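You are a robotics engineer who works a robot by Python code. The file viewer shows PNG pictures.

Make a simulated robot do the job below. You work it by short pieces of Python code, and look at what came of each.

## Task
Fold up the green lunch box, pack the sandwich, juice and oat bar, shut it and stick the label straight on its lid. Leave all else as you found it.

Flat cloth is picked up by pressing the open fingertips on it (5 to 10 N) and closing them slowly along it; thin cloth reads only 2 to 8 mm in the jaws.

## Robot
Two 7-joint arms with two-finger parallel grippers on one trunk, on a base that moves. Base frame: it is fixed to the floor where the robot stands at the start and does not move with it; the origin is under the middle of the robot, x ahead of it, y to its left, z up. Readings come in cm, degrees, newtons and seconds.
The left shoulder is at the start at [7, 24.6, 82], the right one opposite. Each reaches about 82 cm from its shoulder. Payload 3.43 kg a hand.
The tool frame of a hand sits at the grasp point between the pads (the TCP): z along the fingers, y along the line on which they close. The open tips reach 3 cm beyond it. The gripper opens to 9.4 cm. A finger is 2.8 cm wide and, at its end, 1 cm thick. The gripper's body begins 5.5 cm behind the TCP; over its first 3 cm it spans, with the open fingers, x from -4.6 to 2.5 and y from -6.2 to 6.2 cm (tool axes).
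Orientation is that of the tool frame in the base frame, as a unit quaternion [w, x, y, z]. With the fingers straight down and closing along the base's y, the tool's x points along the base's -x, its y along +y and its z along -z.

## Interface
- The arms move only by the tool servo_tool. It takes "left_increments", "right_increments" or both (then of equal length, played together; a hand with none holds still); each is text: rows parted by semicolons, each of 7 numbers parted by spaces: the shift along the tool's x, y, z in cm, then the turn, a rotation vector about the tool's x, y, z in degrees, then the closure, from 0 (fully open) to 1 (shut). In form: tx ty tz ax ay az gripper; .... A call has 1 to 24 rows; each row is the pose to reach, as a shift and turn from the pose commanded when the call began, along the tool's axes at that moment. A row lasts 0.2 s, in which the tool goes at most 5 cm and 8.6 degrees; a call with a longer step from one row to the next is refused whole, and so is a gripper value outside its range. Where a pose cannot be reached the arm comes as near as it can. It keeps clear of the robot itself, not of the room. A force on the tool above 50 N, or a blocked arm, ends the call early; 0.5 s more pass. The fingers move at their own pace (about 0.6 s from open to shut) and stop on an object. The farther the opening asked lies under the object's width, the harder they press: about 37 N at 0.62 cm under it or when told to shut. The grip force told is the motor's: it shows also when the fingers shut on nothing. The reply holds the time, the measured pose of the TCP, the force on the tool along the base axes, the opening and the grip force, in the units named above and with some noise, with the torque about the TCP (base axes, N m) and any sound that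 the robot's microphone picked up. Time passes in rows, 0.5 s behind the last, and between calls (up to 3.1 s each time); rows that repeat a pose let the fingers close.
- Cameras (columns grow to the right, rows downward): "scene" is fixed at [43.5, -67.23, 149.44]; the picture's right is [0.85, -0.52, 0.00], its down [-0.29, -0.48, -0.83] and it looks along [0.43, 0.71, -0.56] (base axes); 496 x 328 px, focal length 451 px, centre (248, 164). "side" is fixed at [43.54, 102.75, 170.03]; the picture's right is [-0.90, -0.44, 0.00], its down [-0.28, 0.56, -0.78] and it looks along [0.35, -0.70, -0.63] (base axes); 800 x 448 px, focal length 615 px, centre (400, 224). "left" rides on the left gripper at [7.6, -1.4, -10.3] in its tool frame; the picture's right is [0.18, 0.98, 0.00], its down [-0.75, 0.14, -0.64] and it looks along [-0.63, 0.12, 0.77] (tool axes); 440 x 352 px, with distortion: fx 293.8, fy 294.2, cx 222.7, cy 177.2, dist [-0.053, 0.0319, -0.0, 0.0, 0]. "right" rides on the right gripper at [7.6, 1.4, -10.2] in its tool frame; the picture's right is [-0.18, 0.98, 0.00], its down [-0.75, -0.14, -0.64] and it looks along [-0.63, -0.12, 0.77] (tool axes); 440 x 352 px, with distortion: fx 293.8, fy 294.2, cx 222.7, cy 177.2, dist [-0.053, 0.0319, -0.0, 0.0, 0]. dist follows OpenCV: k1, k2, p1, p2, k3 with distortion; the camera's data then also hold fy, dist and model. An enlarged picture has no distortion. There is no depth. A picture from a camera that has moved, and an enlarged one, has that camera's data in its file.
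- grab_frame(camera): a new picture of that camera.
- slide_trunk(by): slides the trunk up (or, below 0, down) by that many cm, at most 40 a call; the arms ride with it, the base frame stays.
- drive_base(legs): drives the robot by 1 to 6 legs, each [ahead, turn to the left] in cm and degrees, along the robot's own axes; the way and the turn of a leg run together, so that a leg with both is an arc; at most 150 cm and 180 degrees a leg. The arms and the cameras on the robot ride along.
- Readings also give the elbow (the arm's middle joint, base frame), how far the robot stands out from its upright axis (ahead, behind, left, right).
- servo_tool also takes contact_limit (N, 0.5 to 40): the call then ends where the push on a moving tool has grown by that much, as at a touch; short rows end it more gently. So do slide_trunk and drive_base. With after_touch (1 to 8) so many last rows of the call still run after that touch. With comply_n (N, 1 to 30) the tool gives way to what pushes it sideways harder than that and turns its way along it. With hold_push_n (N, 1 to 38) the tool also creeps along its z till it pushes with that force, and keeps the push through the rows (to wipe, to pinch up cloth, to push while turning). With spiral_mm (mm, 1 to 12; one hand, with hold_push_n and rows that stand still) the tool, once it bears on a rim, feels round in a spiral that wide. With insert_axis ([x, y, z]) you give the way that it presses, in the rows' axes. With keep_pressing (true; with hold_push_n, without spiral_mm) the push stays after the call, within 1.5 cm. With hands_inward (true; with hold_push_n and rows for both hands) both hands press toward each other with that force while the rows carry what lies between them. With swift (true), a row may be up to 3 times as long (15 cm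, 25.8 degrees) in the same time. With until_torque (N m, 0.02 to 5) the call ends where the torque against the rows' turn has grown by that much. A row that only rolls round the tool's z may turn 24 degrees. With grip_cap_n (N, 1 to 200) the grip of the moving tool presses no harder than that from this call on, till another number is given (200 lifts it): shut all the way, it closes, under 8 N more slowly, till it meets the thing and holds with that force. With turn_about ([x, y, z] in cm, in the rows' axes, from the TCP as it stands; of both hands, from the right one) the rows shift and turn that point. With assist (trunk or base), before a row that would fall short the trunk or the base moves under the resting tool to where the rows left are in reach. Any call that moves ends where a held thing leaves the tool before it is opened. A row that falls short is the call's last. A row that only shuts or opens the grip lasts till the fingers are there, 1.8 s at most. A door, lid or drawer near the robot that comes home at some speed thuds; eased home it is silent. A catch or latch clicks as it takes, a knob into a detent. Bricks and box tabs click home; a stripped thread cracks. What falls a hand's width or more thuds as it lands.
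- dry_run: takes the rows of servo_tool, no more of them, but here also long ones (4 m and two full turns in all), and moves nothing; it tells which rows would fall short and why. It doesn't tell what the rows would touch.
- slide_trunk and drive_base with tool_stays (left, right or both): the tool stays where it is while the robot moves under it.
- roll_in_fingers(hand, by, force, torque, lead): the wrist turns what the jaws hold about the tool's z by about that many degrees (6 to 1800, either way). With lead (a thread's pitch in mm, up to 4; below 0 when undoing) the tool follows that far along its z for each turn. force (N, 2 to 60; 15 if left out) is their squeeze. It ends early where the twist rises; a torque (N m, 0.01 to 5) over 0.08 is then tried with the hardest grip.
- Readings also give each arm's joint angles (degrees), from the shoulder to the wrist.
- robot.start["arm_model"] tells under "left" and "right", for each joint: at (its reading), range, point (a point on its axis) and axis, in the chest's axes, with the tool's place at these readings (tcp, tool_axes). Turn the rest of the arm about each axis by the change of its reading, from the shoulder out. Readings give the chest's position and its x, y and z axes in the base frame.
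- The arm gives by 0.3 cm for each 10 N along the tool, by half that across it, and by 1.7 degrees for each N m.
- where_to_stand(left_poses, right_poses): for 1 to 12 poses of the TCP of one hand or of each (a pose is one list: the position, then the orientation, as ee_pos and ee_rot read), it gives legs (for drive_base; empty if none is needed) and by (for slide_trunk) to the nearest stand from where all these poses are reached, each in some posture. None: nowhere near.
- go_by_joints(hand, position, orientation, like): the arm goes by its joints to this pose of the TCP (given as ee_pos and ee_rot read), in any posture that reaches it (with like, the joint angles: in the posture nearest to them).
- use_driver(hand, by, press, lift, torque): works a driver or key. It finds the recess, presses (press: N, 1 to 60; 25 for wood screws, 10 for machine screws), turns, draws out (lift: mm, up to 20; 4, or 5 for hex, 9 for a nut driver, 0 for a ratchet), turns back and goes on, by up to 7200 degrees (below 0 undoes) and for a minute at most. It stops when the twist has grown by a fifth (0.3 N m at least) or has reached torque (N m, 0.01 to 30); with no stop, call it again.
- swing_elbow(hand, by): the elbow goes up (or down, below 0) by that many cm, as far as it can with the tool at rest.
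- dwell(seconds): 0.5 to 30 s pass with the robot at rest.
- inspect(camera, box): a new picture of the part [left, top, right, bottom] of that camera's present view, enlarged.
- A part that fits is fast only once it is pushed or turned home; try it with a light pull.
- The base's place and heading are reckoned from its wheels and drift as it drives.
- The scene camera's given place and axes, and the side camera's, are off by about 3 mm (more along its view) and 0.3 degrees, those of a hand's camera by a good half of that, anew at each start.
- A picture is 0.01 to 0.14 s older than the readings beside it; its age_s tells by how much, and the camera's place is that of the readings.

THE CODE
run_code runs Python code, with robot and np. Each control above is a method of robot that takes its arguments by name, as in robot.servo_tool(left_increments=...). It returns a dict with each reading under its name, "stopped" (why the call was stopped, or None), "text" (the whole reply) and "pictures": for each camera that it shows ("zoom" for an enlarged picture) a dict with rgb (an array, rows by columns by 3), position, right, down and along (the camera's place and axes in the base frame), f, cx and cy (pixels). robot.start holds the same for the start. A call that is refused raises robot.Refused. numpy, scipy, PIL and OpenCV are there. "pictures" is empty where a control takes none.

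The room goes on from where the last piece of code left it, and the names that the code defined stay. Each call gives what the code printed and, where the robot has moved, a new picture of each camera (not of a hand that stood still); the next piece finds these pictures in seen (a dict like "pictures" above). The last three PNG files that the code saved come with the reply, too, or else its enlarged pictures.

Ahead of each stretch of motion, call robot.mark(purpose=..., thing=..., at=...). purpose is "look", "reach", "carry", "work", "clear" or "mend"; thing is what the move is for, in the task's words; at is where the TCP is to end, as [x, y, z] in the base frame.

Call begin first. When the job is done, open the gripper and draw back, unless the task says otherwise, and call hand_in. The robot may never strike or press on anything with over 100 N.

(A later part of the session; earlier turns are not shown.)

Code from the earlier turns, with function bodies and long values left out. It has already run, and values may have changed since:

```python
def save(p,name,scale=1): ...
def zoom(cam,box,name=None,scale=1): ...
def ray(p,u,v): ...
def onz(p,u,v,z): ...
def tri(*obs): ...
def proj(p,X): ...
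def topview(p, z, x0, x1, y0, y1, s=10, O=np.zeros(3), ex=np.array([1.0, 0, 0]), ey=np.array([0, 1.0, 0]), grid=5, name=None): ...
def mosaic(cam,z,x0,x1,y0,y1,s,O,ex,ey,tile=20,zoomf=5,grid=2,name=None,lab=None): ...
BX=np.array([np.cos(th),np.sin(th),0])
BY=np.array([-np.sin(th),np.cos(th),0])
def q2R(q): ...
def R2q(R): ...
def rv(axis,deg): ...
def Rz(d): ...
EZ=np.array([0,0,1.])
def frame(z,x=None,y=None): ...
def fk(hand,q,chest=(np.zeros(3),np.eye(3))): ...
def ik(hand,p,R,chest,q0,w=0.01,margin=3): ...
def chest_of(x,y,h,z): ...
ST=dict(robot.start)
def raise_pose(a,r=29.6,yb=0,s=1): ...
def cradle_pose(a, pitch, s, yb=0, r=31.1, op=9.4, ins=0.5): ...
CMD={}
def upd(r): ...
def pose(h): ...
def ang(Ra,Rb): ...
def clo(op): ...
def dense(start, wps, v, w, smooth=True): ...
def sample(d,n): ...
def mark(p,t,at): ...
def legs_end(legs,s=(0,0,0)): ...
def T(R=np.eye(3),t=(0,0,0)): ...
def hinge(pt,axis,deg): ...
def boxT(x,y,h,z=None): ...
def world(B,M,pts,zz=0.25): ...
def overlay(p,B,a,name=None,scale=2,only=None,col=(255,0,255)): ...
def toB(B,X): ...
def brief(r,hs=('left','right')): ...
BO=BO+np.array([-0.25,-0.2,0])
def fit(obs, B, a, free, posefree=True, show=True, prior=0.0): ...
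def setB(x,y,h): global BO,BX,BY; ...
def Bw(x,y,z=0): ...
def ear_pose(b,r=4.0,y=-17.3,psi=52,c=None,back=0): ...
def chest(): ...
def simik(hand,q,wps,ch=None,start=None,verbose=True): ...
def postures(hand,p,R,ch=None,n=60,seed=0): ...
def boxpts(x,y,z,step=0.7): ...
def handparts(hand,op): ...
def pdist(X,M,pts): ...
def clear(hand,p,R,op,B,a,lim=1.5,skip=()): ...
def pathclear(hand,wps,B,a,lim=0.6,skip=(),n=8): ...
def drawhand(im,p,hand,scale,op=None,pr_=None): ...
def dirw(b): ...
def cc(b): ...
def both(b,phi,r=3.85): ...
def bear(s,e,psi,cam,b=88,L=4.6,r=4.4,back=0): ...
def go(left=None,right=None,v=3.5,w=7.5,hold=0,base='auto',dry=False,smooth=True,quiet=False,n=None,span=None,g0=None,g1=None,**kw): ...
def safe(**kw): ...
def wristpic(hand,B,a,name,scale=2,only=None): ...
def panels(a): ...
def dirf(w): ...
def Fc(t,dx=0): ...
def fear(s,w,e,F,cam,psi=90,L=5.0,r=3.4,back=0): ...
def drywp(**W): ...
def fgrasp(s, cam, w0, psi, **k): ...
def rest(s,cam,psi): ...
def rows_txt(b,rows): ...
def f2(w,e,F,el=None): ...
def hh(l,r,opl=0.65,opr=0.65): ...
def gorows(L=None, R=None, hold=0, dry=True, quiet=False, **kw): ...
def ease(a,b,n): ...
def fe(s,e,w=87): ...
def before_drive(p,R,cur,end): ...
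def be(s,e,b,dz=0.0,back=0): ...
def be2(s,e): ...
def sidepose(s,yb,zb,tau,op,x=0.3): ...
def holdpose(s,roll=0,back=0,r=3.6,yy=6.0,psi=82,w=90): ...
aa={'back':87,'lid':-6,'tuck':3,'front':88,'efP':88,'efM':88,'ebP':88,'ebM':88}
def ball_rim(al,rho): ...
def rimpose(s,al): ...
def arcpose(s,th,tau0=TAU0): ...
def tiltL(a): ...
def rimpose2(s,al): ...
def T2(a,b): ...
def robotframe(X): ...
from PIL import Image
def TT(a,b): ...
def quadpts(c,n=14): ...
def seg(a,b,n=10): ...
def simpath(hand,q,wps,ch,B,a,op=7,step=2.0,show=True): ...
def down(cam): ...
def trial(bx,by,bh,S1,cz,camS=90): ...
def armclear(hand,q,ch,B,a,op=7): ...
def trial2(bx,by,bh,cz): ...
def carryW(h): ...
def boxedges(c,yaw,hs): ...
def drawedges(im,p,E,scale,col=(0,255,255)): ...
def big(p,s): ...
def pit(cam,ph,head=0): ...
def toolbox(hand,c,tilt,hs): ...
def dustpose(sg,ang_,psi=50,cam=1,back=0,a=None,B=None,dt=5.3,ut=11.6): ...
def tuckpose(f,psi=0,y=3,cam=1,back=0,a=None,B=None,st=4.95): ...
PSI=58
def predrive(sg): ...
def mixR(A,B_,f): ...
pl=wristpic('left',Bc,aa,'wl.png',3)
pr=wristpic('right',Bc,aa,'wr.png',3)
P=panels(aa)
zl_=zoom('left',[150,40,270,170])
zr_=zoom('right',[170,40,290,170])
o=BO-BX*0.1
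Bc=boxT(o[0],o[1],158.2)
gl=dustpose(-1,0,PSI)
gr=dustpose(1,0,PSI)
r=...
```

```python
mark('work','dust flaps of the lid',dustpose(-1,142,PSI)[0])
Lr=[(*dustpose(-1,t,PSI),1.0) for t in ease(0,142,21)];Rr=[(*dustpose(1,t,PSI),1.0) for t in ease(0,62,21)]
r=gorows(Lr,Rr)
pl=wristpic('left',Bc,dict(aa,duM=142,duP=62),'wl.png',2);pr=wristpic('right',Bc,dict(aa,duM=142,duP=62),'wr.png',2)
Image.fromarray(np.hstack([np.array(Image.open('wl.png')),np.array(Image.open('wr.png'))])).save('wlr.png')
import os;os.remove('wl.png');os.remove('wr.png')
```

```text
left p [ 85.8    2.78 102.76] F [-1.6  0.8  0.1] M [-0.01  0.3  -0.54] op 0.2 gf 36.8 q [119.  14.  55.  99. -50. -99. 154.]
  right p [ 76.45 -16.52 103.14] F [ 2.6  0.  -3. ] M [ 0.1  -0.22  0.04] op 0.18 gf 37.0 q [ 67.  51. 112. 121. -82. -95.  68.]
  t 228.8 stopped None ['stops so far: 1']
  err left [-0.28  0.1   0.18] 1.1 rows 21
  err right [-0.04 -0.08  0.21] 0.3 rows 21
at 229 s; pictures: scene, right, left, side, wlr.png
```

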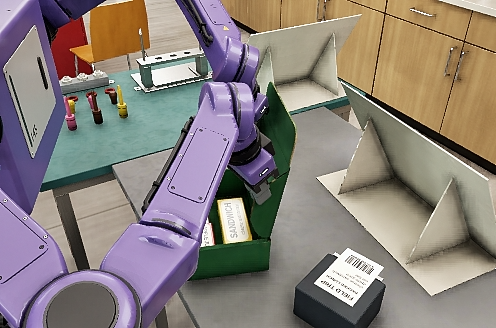

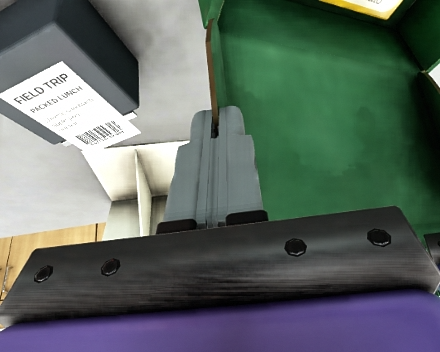

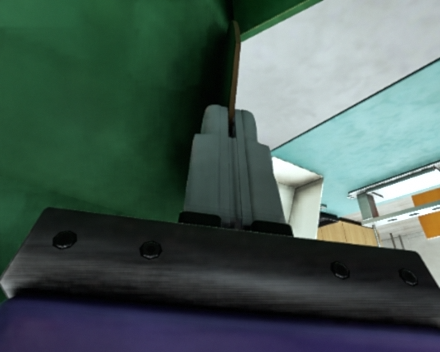

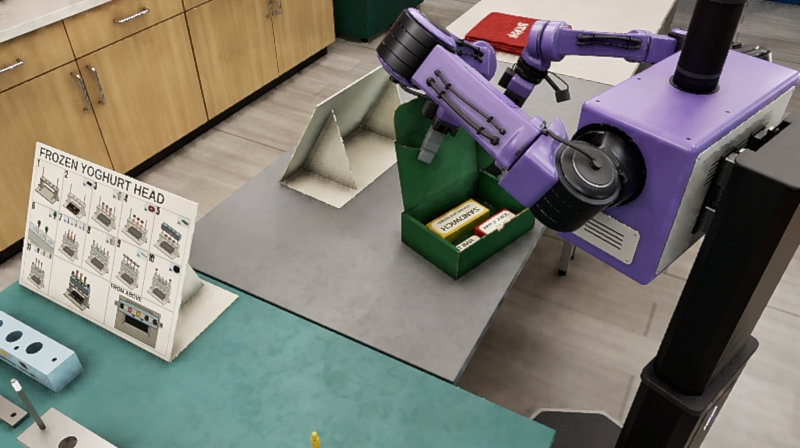

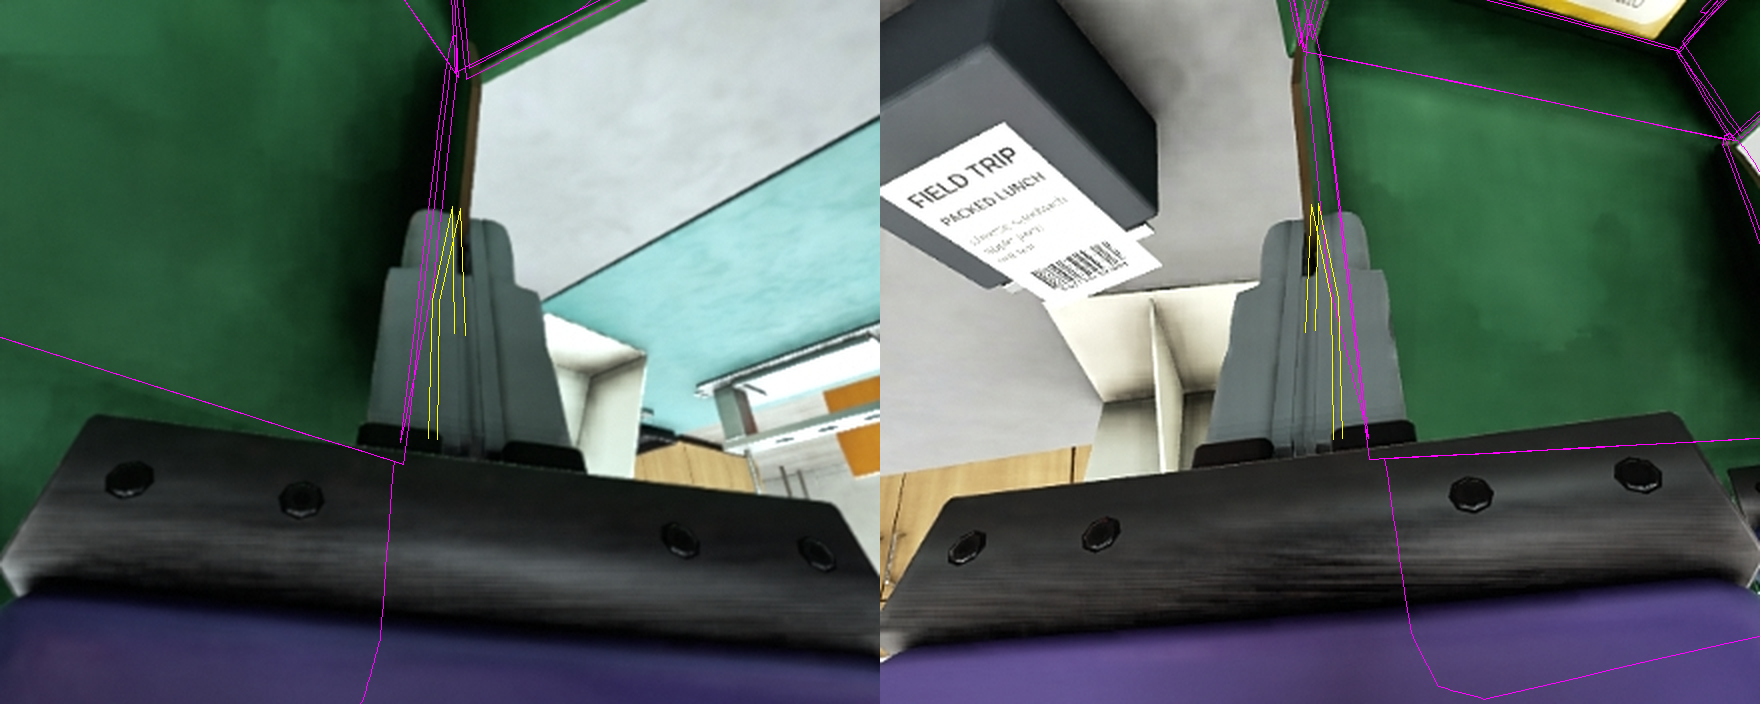

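```python
mark('work','dust flaps of the lid',dustpose(1,142,PSI)[0])
tl=list(ease(142,63,12))+list(ease(63,92,8));tr=list(ease(62,142,12))+list(ease(142,92,8))
tl.insert(12,63);tr.insert(12,142)
Lr=[(*dustpose(-1,t,PSI),1.0) for t in tl];Rr=[(*dustpose(1,t,PSI),1.0) for t in tr]
Lr+=[(*dustpose(-1,92,PSI),clo(1.0)),(*dustpose(-1,92,PSI),clo(2.2))];Rr+=[(*dustpose(1,92,PSI),clo(1.0)),(*dustpose(1,92,PSI),clo(2.2))]
r=gorows(Lr,Rr)
a2=dict(aa,duM=92,duP=92)
def both(B,a,name='wlr.png',s=2,only=None):
    out=[];ims=[]
    for h in('left','right'):
        p=robot.grab_frame(camera=h)['pictures'][h];im=overlay(p,B,a,None,s,only);drawhand(im,p,h,s);out.append(p);ims.append(np.array(im))
    Image.fromarray(np.hstack(ims)).save(name);return out
pl,pr=both(Bc,a2)
```

```text
left p [ 85.46   8.31 103.24] F [-0.2  0.1 -0.5] M [0.   0.01 0.03] op 2.16 gf 0.1 q [116.  48.  61. 125. -79. -82. 105.]
  right p [ 77.05 -13.02 103.2 ] F [ 0.7  0.  -0.3] M [ 0.02  0.01 -0.03] op 2.14 gf 0.1 q [  96.   38.   83.  119.  -78. -100.  115.]
  t 233.9 stopped None ['left_mean force: [0.14, 0.05, -0.09]', 'right_mean force: [0.03, -0.22, -0.23]', 'stops so far: 1']
  err left [-0.13 -0.15  0.15] 0.3 rows 23
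  err right [ 0.01 -0.1   0.11] 0.2 rows 23
at 234 s; pictures: scene, right, left, side, wlr.png
```

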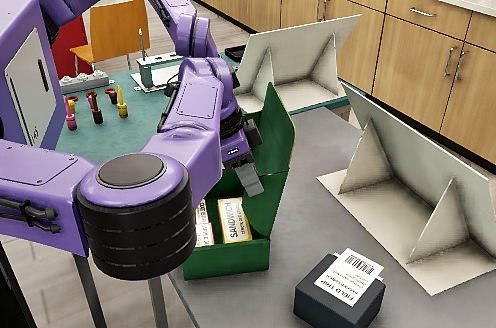

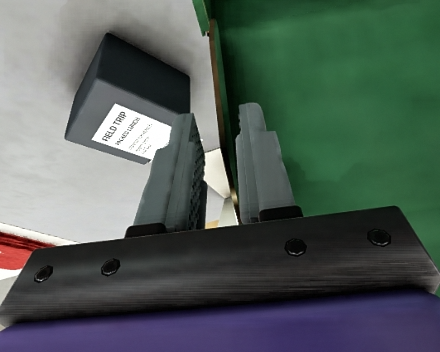

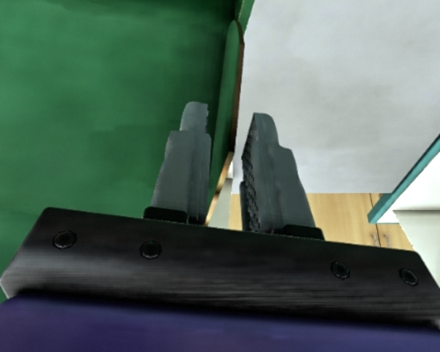

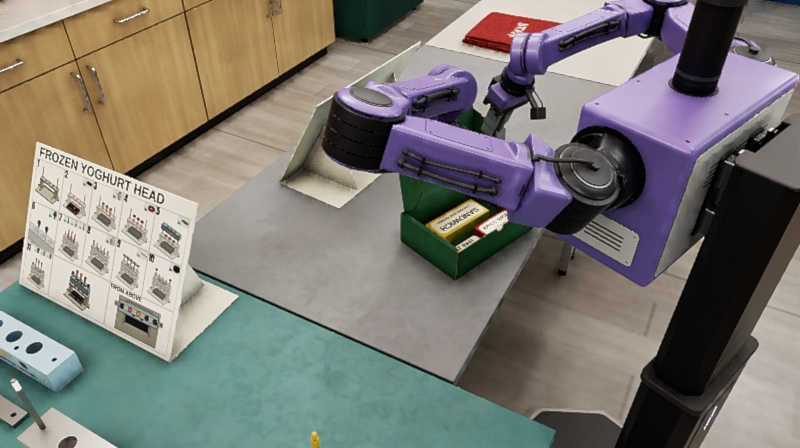

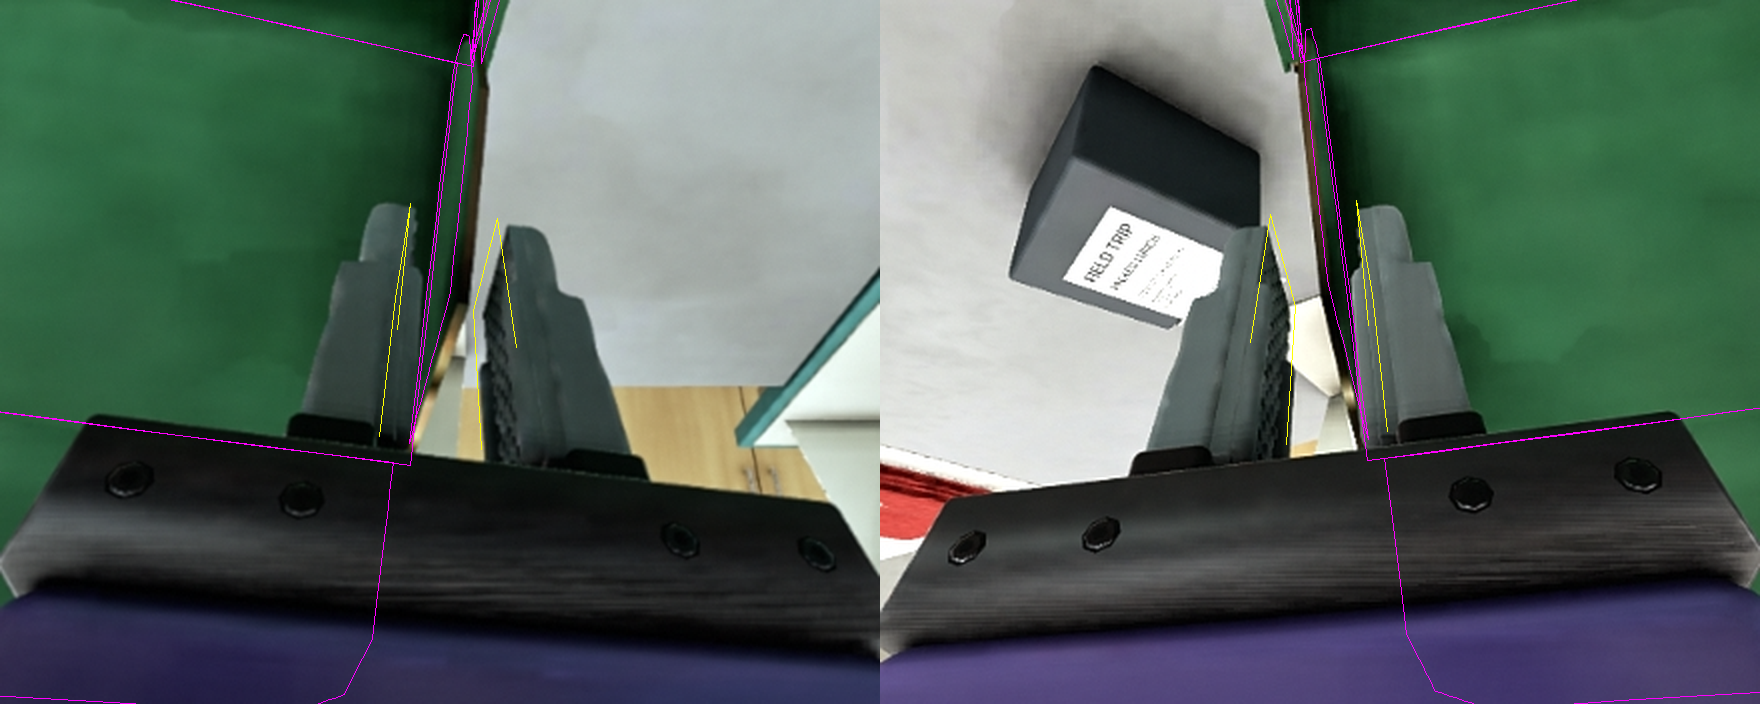

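```python
aa.update(duM=90,duP=92)
def backstop(y,z,pitch,plan,roll,gap=0.15):
    # tool points toward the box front (+x) and right (+y); roll 0: camera horizontal toward the robot's side
    zt=BX*np.cos(np.radians(pitch))*np.sin(np.radians(plan))+BY*np.cos(np.radians(pitch))*np.cos(np.radians(plan))-EZ*np.sin(np.radians(pitch))
    x0=BX*np.cos(np.radians(plan))-BY*np.sin(np.radians(plan));R=frame(zt,x=x0)@Rz(roll)
    tips=np.array([[sx*1.4,sy*0.85,3] for sx in(-1,1) for sy in(-1,1)])@R.T
    k=np.argmax(tips@BX);c=Bw(-8.55-0.052*z-gap,y,z)
    return c-tips[k],R
res=[];ch=chest();ql=np.array(ST['left_joint angles'])
aT=dict(aa,tuck=40)
for y in(-9,-6):
  for pitch in(25,40,55):
    for plan in(35,50,65):
      for roll in(-45,0,45,90,-90):
        p,R=backstop(y,5,pitch,plan,roll)
        c=[x for x in clear('left',p,R,0,Bc,aT,4) if not x[0].startswith('f')]
        m=min([x[2] for x in c]+[4])
        if m<1.0: continue
        q,e=ik('left',p,R,ch,[80,40,80,60,-40,-90,60])
        if e>0.2: continue
        ac=armclear('left',q,ch,Bc,aT,0);m2=min(v for k,v in ac.items() if not k.startswith('hand') or k.endswith(('card','yog')))
        res.append((m,y,pitch,plan,roll,q.round(),round(m2,1)))
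for x in sorted(res,key=lambda x:-x[0]): print(x)
```

```text
(2.9, -9, 40, 35, 90, array([  57.,   26.,  112.,   48.,  -32., -112.,  -75.]), np.float64(8.1))
(1.9, -9, 25, 35, 45, array([  60.,   14.,  111.,   22.,  -11., -130.,  -31.]), np.float64(7.8))
(1.9, -9, 40, 35, -45, array([  68.,   27.,   89.,   48.,  -17., -102.,   53.]), np.float64(7.5))
(1.6, -9, 40, 50, -45, array([  68.,   12.,   91.,   26.,  -13., -124.,   50.]), np.float64(3.8))
(1.2, -9, 40, 50, -90, array([  68.,   11.,   86.,   23.,   -9., -125.,   92.]), np.float64(4.3))
at 234 s; pictures: none, as the robot has not moved
```

```python
pB,RB=backstop(-9,5,42,35,-45);pl0,Rl0=CMD['left'];pr0,Rr0=CMD['right']
WL=[(pl0-Rl0[:,2]*4.2,Rl0,clo(2.2)),(Bw(-4,-19,26),mixR(Rl0,RB,0.25),clo(1)),(Bw(-11,-22,18),mixR(Rl0,RB,0.7),1.0),(pB-RB[:,2]*6,RB,1.0),(pB-RB[:,2]*0.9,RB,1.0)]
ql=simpath('left',ST['left_joint angles'],WL,chest(),Bc,aa,op=1,step=1.2)
YT=1.0
pt,Rt=tuckpose(3,0,YT,back=5)
WR=[(pr0-Rr0[:,2]*4.2,Rr0,clo(2.2)),(Bw(-5,9,33.5),mixR(Rr0,Rt,0.4),clo(3)),(Bw(-11.5,3,37.2),mixR(Rr0,Rt,0.9),clo(3.5)),(*tuckpose(3,0,YT,back=3.6),clo(3.5))]
qr=simpath('right',ST['right_joint angles'],WR,chest(),Bc,aa,op=3,step=1.2)
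qr=simpath('right',qr,[tuckpose(t,0,YT) for t in np.linspace(3,90,7)],chest(),None,aa,show=False) if 0 else simik('right',qr,[tuckpose(t,0,YT) for t in np.linspace(3,90,7)],chest())
qr=simik('right',qr,[tuckpose(t,0,YT) for t in(65,41)]+[tuckpose(41,0,YT,back=4)],chest(),verbose=False)
LL=16.35
def closepose(al,f,tau,w,bP=4.4,H=(-8.8,7.9),y=-5.5,lift=0):
    r=np.radians;C=np.array(H)+LL*np.array([np.cos(r(al)),np.sin(r(al))]);th=al-f
    t=np.array([np.cos(r(th)),np.sin(r(th))]);n=np.array([-t[1],t[0]])
    e=np.array([np.cos(r(tau)),-np.sin(r(tau))]);z=np.array([-np.sin(r(tau)),-np.cos(r(tau))]);rel=th+tau
    if rel>0: P=C+t*(bP+0.45+0.55*r(rel))+n*(0.15+0.55)-0.45*e+0.55*z
    else: P=C+t*bP+n*0.15
    P=P+n*lift;A=P-w*e;tcp=P-e*w/2-3*z
    nl=np.array([-np.sin(r(al)),np.cos(r(al))]);gapA=(A-H)@nl-0.15
    R=frame(BX*z[0]+EZ*z[1],x=BY)
    return Bw(tcp[0],y,tcp[1]),R,dict(P=P.round(2),gapA=round(float(gapA),2),uA=round(float((A-H)@[nl[1],-nl[0]]),1),tip=(C+7.15*t).round(2))
SCH=[(101,40,0,-8.8),(85,45,0,-8.8),(70,50,0,-8.8),(58,55,2,-8.85),(50,64,6,-8.9),(43,77,12,-8.95),(36,92,17,-9.0),(31,100,19,-9.05),(25.5,100.5,19,-9.05),(20.5,100.5,18,-9.05)]
wps=[]
for al,f,tau,hx in SCH:
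    p,R,i=closepose(al,f,tau,7,H=(hx,7.88));print(al,f,tau,toB(Bc,p).round(1),i);wps.append((p,R))
qr=simik('right',qr,[(wps[0][0]+[0,0,3],wps[0][1])]+wps,chest())
```

```text
q [ 78.  27.  69.  50.  -4. -96.  46.] elb [ 81.  32. 115.] err 0.0 margin (16, 4) {'hand-back': (0.3, array([92.,  5., 87.])), 'hand-lid': (1.5, array([92.,  5., 87.])), 'hand-duM': (0.0, array([ 85.,   8., 104.])), 'hand-sM': (2.0, array([92.,  5., 87.])), 'hand-iM': (2.0, array([92.,  5., 87.]))}
   q [  97.   -2.  103.   49.  -32. -140.   17.] elb [ 62. -21. 126.] err 0.0 margin (21, 2) {'hand-tuck': (1.9, array([ 89.,  -6., 115.])), 'hand-duP': (1.2, array([ 77., -13., 104.]))}
    [  97.   -2.  103.   50.  -33. -140.   17.] [ 62. -21. 126.]
    [  91.    8.  104.   74.  -50. -128.   20.] [ 60. -25. 123.]
    [  89.   15.  102.   95.  -69. -121.   28.] [ 59. -28. 122.]
    [  88.   18.   97.  111.  -88. -119.   38.] [ 58. -30. 121.]
    [  86.   18.   88.  120. -108. -123.   50.] [ 58. -30. 120.]
    [  84.   15.   76.  122. -127. -131.   63.] [ 58. -29. 118.]
    [  82.   14.   73.  121. -132. -134.   66.] [ 59. -28. 117.]
   worst 0.0 margin 21
101 40 0 [-13.8  -5.5  31.5] {'P': array([-10.35,  28.47]), 'gapA': 4.31, 'uA': 21.8, 'tip': array([-8.45, 30.18])}
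85 45 0 [-7.8 -5.5 30.5] {'P': array([-4.27, 27.52]), 'gapA': 4.02, 'uA': 19.3, 'tip': array([-1.9 , 28.76])}
70 50 0 [-2.7 -5.5 28.1] {'P': array([ 0.84, 25.08]), 'gapA': 3.25, 'uA': 17.1, 'tip': array([ 3.51, 25.69])}
58 55 2 [ 0.8 -5.5 25.3] {'P': array([ 4.2 , 22.17]), 'gapA': 2.42, 'uA': 15.5, 'tip': array([ 6.95, 22.12])}
50 64 6 [ 2.7 -5.5 22.8] {'P': array([ 5.92, 19.49]), 'gapA': 1.76, 'uA': 14.5, 'tip': array([ 8.55, 18.68])}
43 77 12 [ 3.9 -5.5 20.4] {'P': array([ 6.74, 16.69]), 'gapA': 1.33, 'uA': 13.5, 'tip': array([ 8.94, 15.03])}
36 92 17 [ 4.3 -5.5 17.8] {'P': array([ 6.81, 13.93]), 'gapA': 1.04, 'uA': 12.1, 'tip': array([ 8.23, 11.56])}
31 100 19 [ 4.3 -5.5 16.2] {'P': array([ 6.68, 12.25]), 'gapA': 0.85, 'uA': 11.2, 'tip': array([7.53, 9.63])}
25.5 100.5 19 [ 4.7 -5.5 14.7] {'P': array([ 6.99, 10.71]), 'gapA': 0.4, 'uA': 10.7, 'tip': array([7.56, 8.01])}
20.5 100.5 18 [ 4.8 -5.5 13.2] {'P': array([7.18, 9.3 ]), 'gapA': -0.15, 'uA': 10.2, 'tip': array([7.51, 6.56])}
    [  94.   16.  101.  104.  -71. -122.   36.] [ 58. -29. 124.]
    [  94.   -3.  105.   63.  -59. -126.   18.] [ 62. -20. 125.]
    [  91.   -8.  105.   53.  -52. -129.   16.] [ 63. -18. 123.]
    [  88.    2.  100.   82.  -49. -125.   33.] [ 62. -23. 122.]
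    [  82.    5.   93.  102.  -68. -117.   44.] [ 61. -24. 118.]
    [  74.    5.   84.  105.  -89. -111.   47.] [ 60. -24. 114.]
   worst 0.0 margin 11
at 234 s; pictures: none, as the robot has not moved
```

```python
WR2=WR+[(*tuckpose(3,0,YT),clo(3.0))]
mark('reach','tuck flap of the lid',tuckpose(3,0,YT)[0])
r=safe(left=WL,right=WR2,v=3.5,base='cmd')
pl,pr=both(Bc,aa)
print(toB(Bc,pose('left')[0]),toB(Bc,pB))
```

```text
dry 16 every row is in reach
  left p [91.88  4.9  87.4 ] F [ 0.  -0.6 -0.1] M [-0.02 -0.03  0.01] op 0.01 gf 28.0 q [ 77.  26.  70.  50.  -5. -96.  46.]
  right p [ 88.42  -6.24 112.01] F [ 0.9 -0.5  0.4] M [0.01 0.01 0.01] op 2.97 gf 0.0 q [  93.    1.  103.   56.  -37. -137.   17.]
  t 238.0 stopped None ['stops so far: 1']
  err left [-0.21 -0.06  0.08] 0.3 rows 16
  err right [-0.22 -0.    0.2 ] 0.2 rows 16
[-11.9  -10.54   7.4 ] [-11.69 -10.13   6.72]
at 238 s; pictures: scene, right, left, side, wlr.png
```

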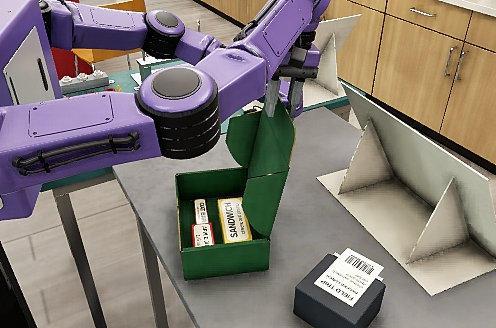

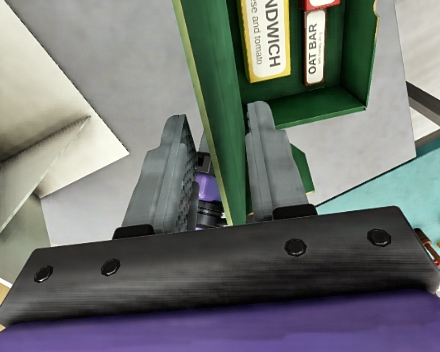

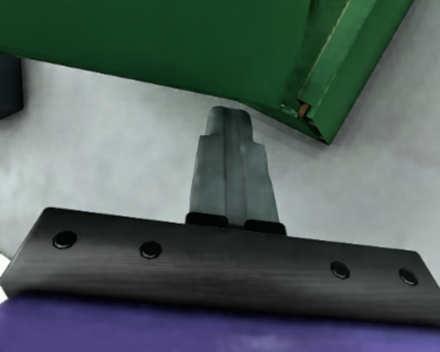

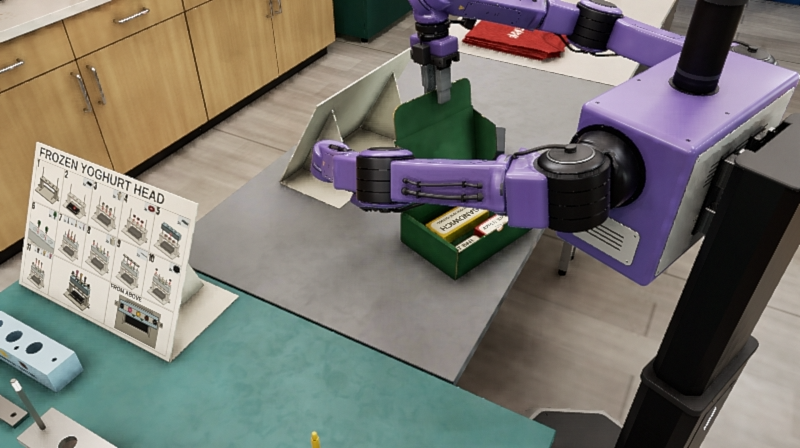

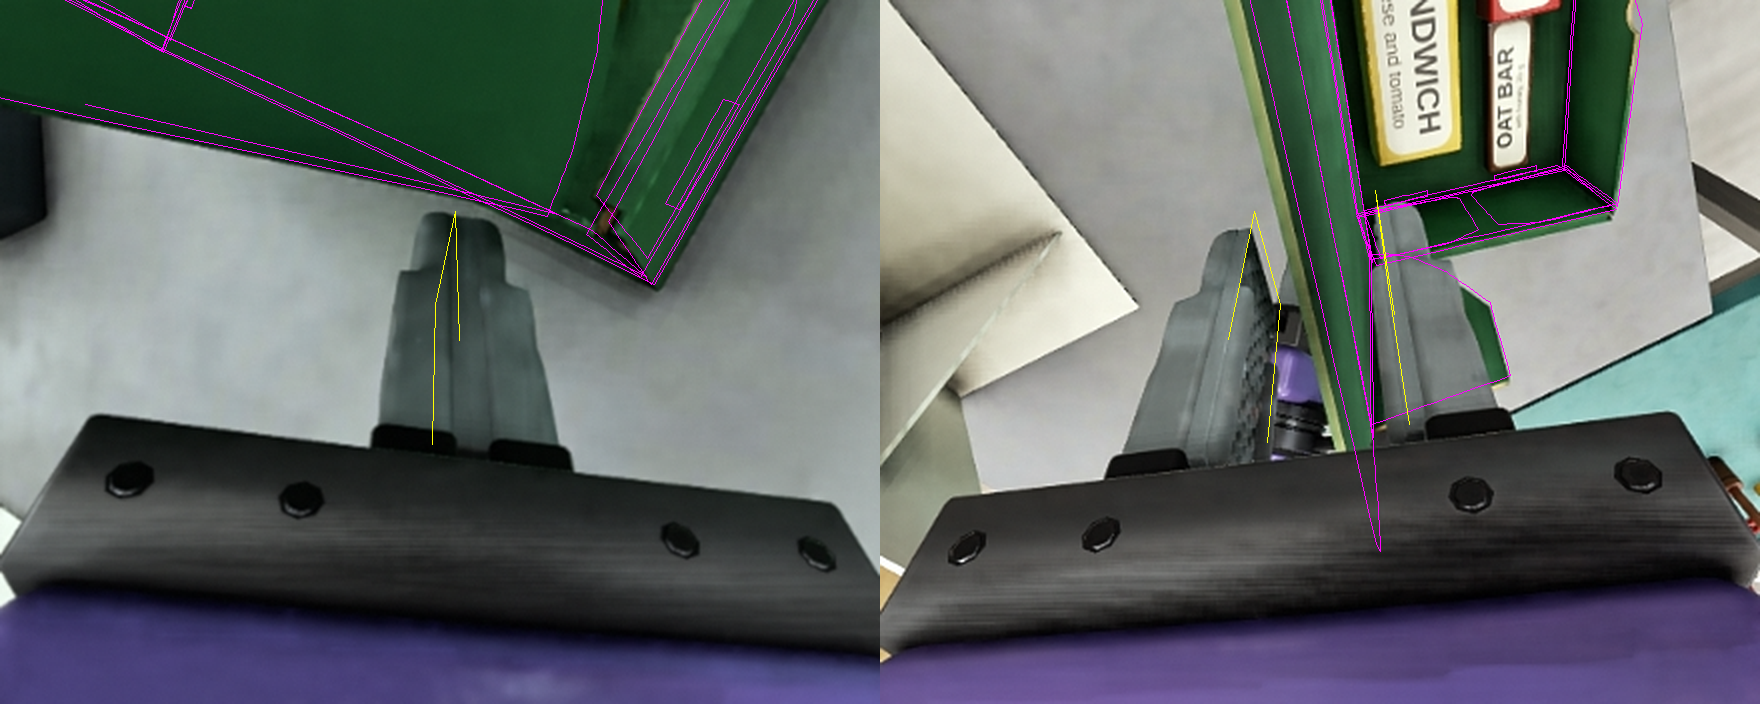

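```python
aa['tuck']=2
mark('work','tuck flap of the lid',tuckpose(90,0,YT)[0])
g0_=tuckpose(2,0,YT);pB2=pB-RB[:,2]*0.2
r=gorows([(pB2,RB,1.0)],[(*g0_,1.0)])
if not r['stopped'] and 0.05<ST['right_opening']<0.8:
    Rr=[(*tuckpose(t,0,YT),1.0) for t in list(ease(2,90,13))+[90]+list(ease(90,41,8))]+[(*tuckpose(41,0,YT),clo(1.3)),(*tuckpose(41,0,YT),clo(2.8))]
    r=gorows(None,Rr)
pl,pr=both(Bc,dict(aa,tuck=41))
```

```text
left p [91.34  4.57 86.81] F [ 0.2  0.1 -0.7] M [ 0.01 -0.01 -0.01] op 0.01 gf 27.9 q [ 77.  26.  69.  51.  -6. -94.  46.]
  right p [ 88.65  -6.29 112.04] F [-1.5  0.4  0.8] M [-0.03  0.08 -0.12] op 0.2 gf 36.5 q [  93.    0.  103.   53.  -36. -137.   17.]
  t 238.9 stopped None ['stops so far: 1']
  err left [-0.31 -0.1  -0.04] 0.3 rows 1
  err right [-0.12 -0.    0.25] 0.2 rows 1
  left p [91.36  4.54 86.82] F [-0.7 -0.3  0. ] M [0.   0.03 0.  ] op 0.01 gf 27.9 q [ 78.  27.  68.  52.  -5. -94.  46.]
  right p [ 83.79  -4.35 110.98] F [ 0.   0.  -0.3] M [ 0.    0.   -0.01] op 2.78 gf 0.1 q [  90.   17.  100.  104.  -78. -119.   32.]
  t 244.2 stopped None ['left_mean force: [-0.27, -0.12, -0.42]', 'right_mean force: [-0.18, 0.03, 0.1]', 'stops so far: 1']
  err right [-0.13 -0.    0.16] 0.4 rows 24
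at 244 s; pictures: scene, right, left, side, wlr.png
```

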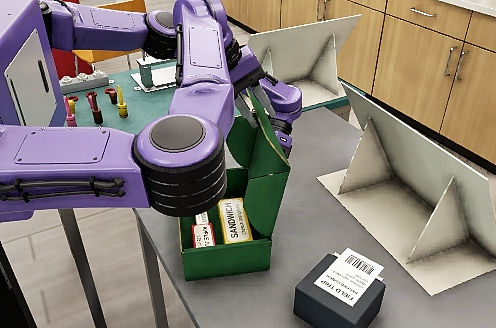

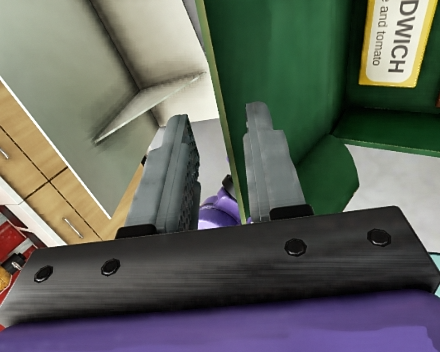

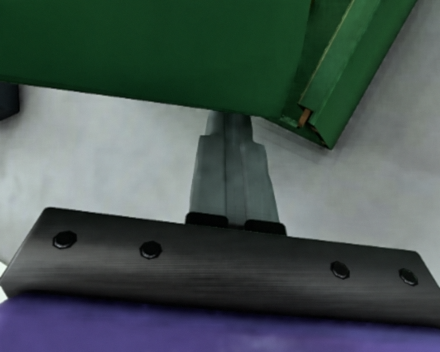

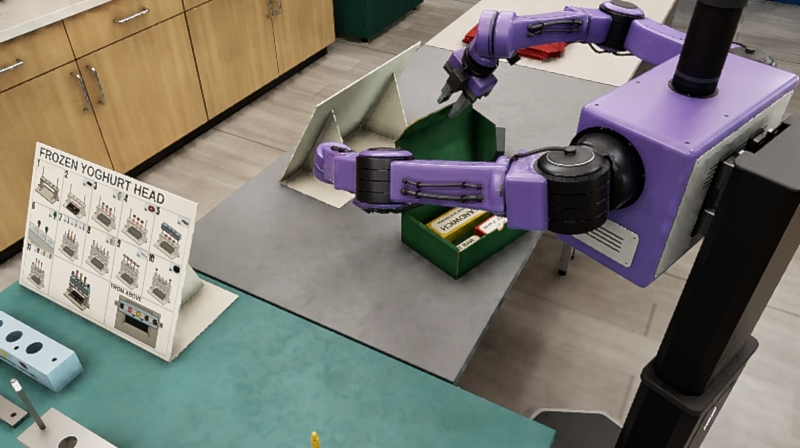

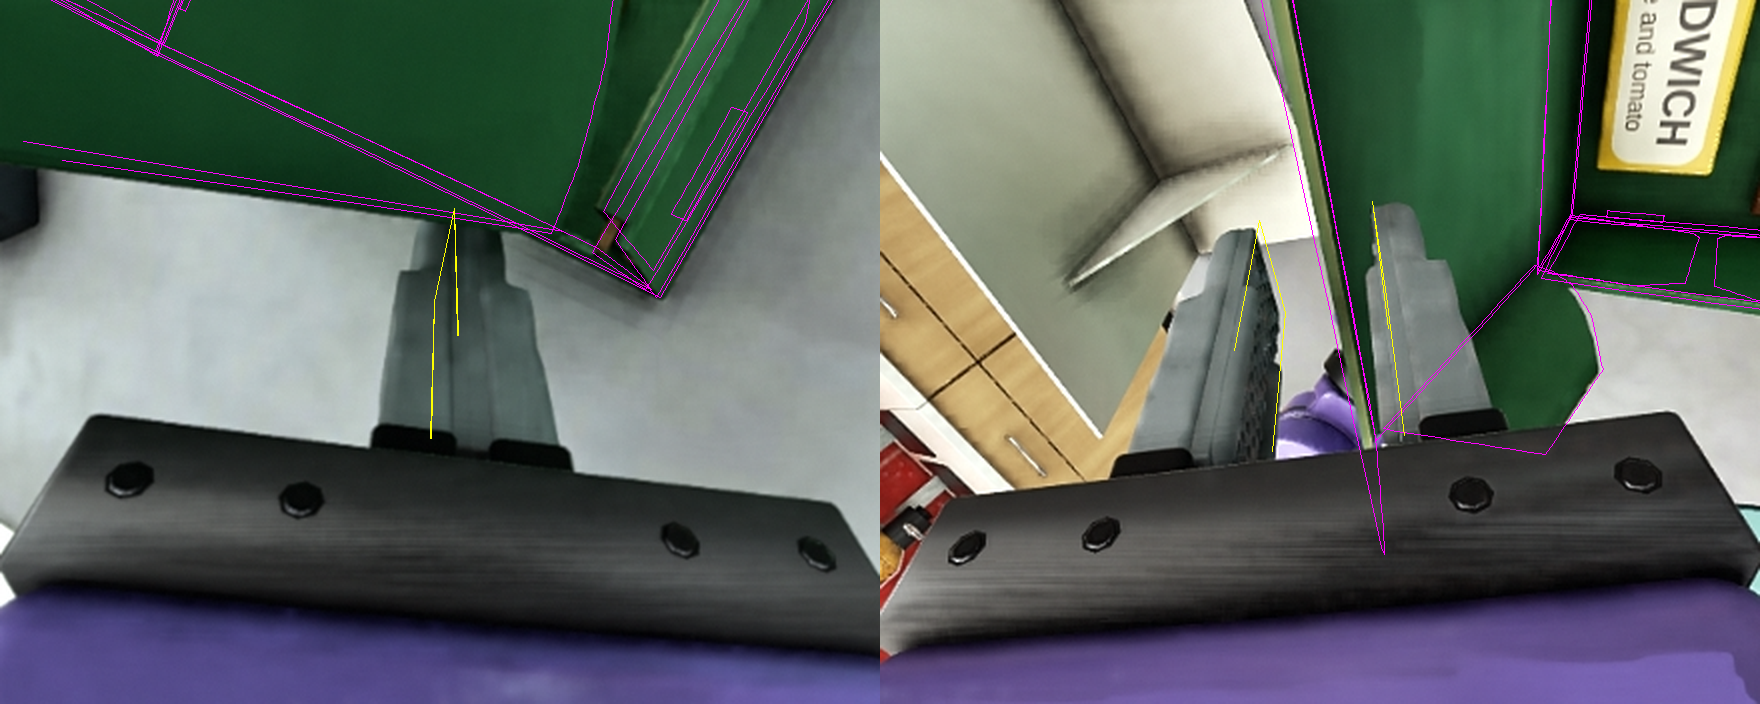

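```python
def xz(x,y,z,tau): return Bw(x,y,z),frame(-BX*np.sin(np.radians(tau))-EZ*np.cos(np.radians(tau)),x=BY)
SCH=[(101.5,42.5,0,-8.8),(86,47,0,-8.8),(71,52,0,-8.8),(58,57.5,2,-8.85),(50,66,6,-8.9),(43,78,12,-8.95),(36,92,17,-9.0)]
CP=[(*closepose(al,f,tau,7,H=(hx,7.88))[:2],clo(7)) for al,f,tau,hx in SCH]
p0,R0,_=closepose(101.5,42.5,0,7,H=(-8.8,7.88),lift=0.5)
W1=[(*tuckpose(41,0,YT,back=3.4),clo(2.8)),(*xz(-8.7,-1.5,35.3,16),clo(4.5)),(*xz(-13.9,-4.8,34.6,3),clo(7)),(p0,R0,clo(7))]
simpath('right',ST['right_joint angles'],W1,chest(),Bc,dict(aa,tuck=42.5),op=4,step=1)
mark('reach','tuck flap of the lid',p0)
r=safe(right=W1,v=3,base='cmd')
pl,pr=both(Bc,dict(aa,tuck=42.5,lid=-8.5))
```

```text
q [  93.  -12.  105.   43.  -53. -128.   10.] elb [ 63. -16. 124.] err 0.0 margin (11, 2) {'hand-tuck': (1.6, array([ 87.,  -2., 115.]))}
dry 8 every row is in reach
  left p [91.35  4.57 86.82] F [ 0.6 -0.4  0.1] M [ 0.02 -0.01  0.  ] op 0.01 gf 27.7 q [ 78.  27.  68.  52.  -5. -94.  46.]
  right p [ 92.06  -0.66 111.75] F [-0.5  0.4  0.1] M [ 0.04  0.02 -0.01] op 6.98 gf 0.0 q [  95.  -12.  103.   43.  -51. -127.   10.]
  t 246.5 stopped None ['stops so far: 1']
  err right [-0.12 -0.01  0.14] 0.2 rows 8
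at 246 s; pictures: scene, right, side, wlr.png
```

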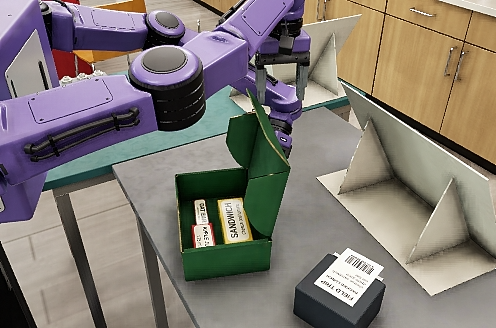

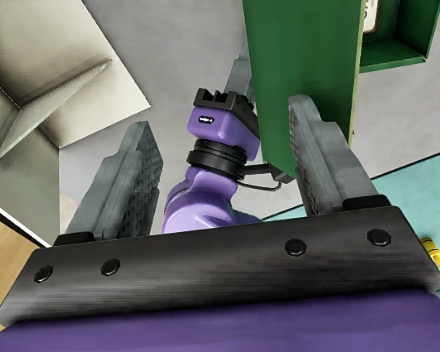

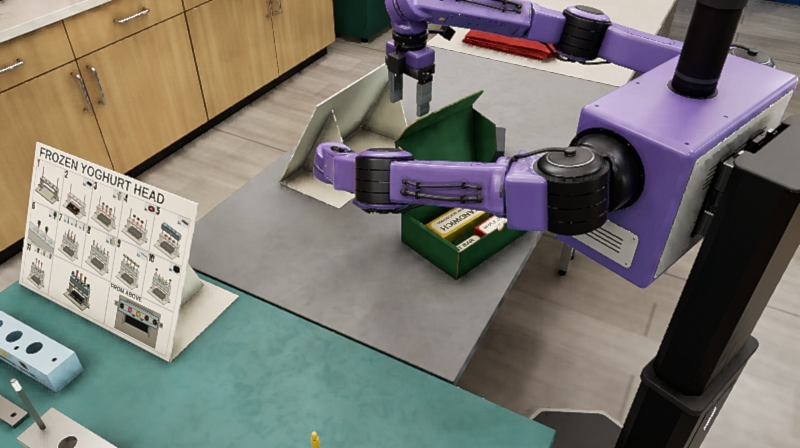

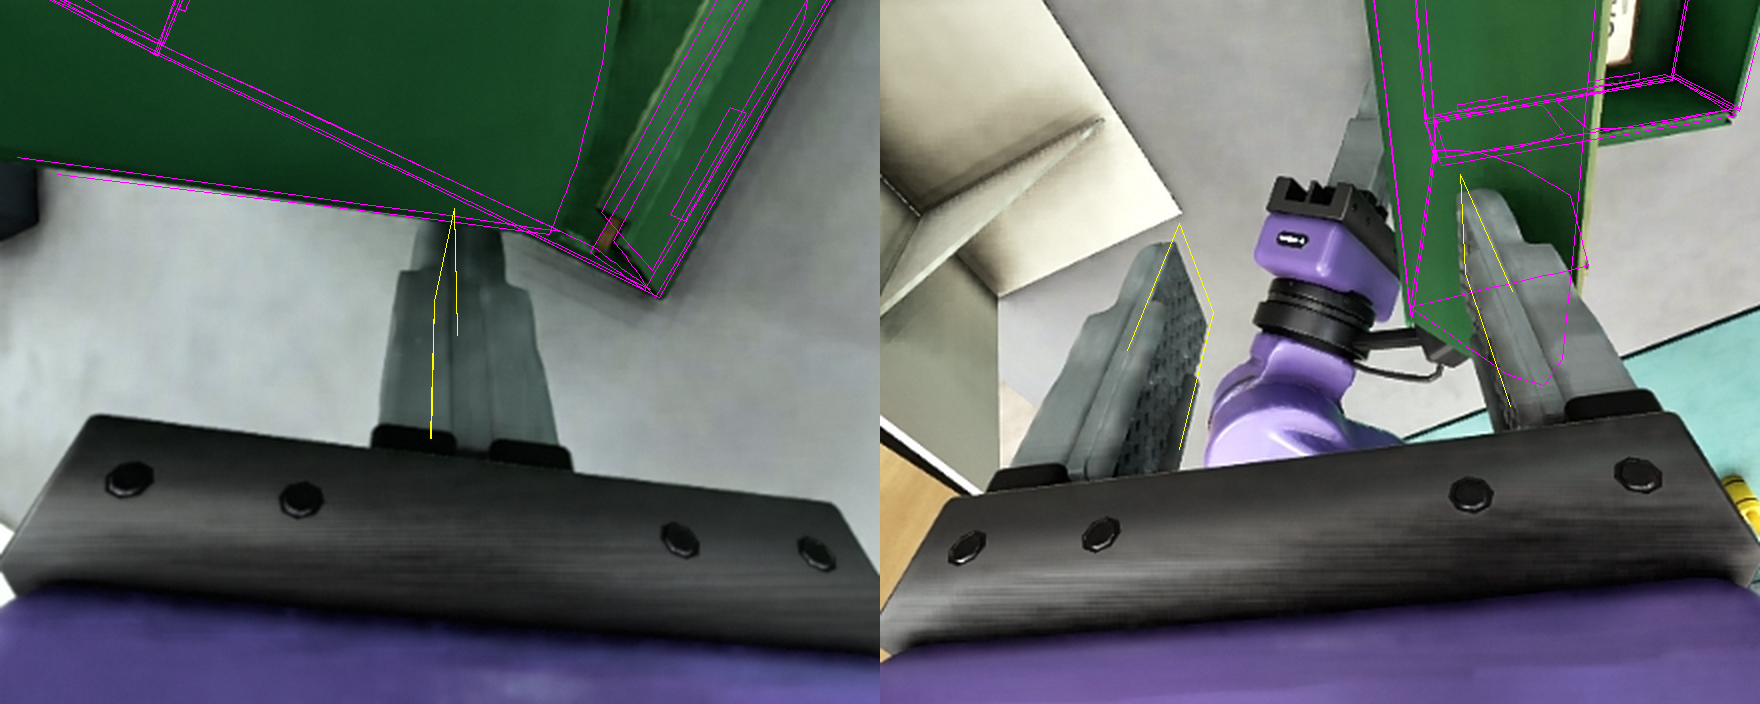

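```python
SCH=[(101.5,44,0,-8.8),(86,48.5,0,-8.8),(71,53.5,0,-8.8),(58,59,2,-8.85),(50,67,6,-8.9),(44,77,11.5,-8.95)]
CP=[(*closepose(al,f,tau,7,H=(hx,7.75))[:2],clo(7)) for al,f,tau,hx in SCH]
mark('work','lid of the lunch box',CP[-1][0])
r=safe(right=CP,v=1.8,w=4,base='cmd')
def lida(al,f,back=86): return dict(aa,back=back,lid=180-back-al,tuck=f)
pl,pr=both(Bc,lida(44,77))
zs=zoom('scene',[150,90,320,290],'zs.png',3)
```

```text
dry 14 every row is in reach
  left p [91.29  4.58 86.86] F [ 0.   0.1 -0.1] M [ 0.02 -0.04 -0.01] op 0.01 gf 27.6 q [ 78.  27.  68.  51.  -5. -94.  46.]
  right p [ 75.08   6.1  100.72] F [-0.6  2.1  2.2] M [ 0.11  0.13 -0.06] op 7.01 gf 0.7 q [  84.    6.   91.  104.  -69. -114.   45.]
  t 250.0 stopped None ['stops so far: 1']
  err right [-0.39  0.07  0.25] 0.3 rows 14
at 250 s; pictures: scene, right, side, wlr.png, zs.png
```

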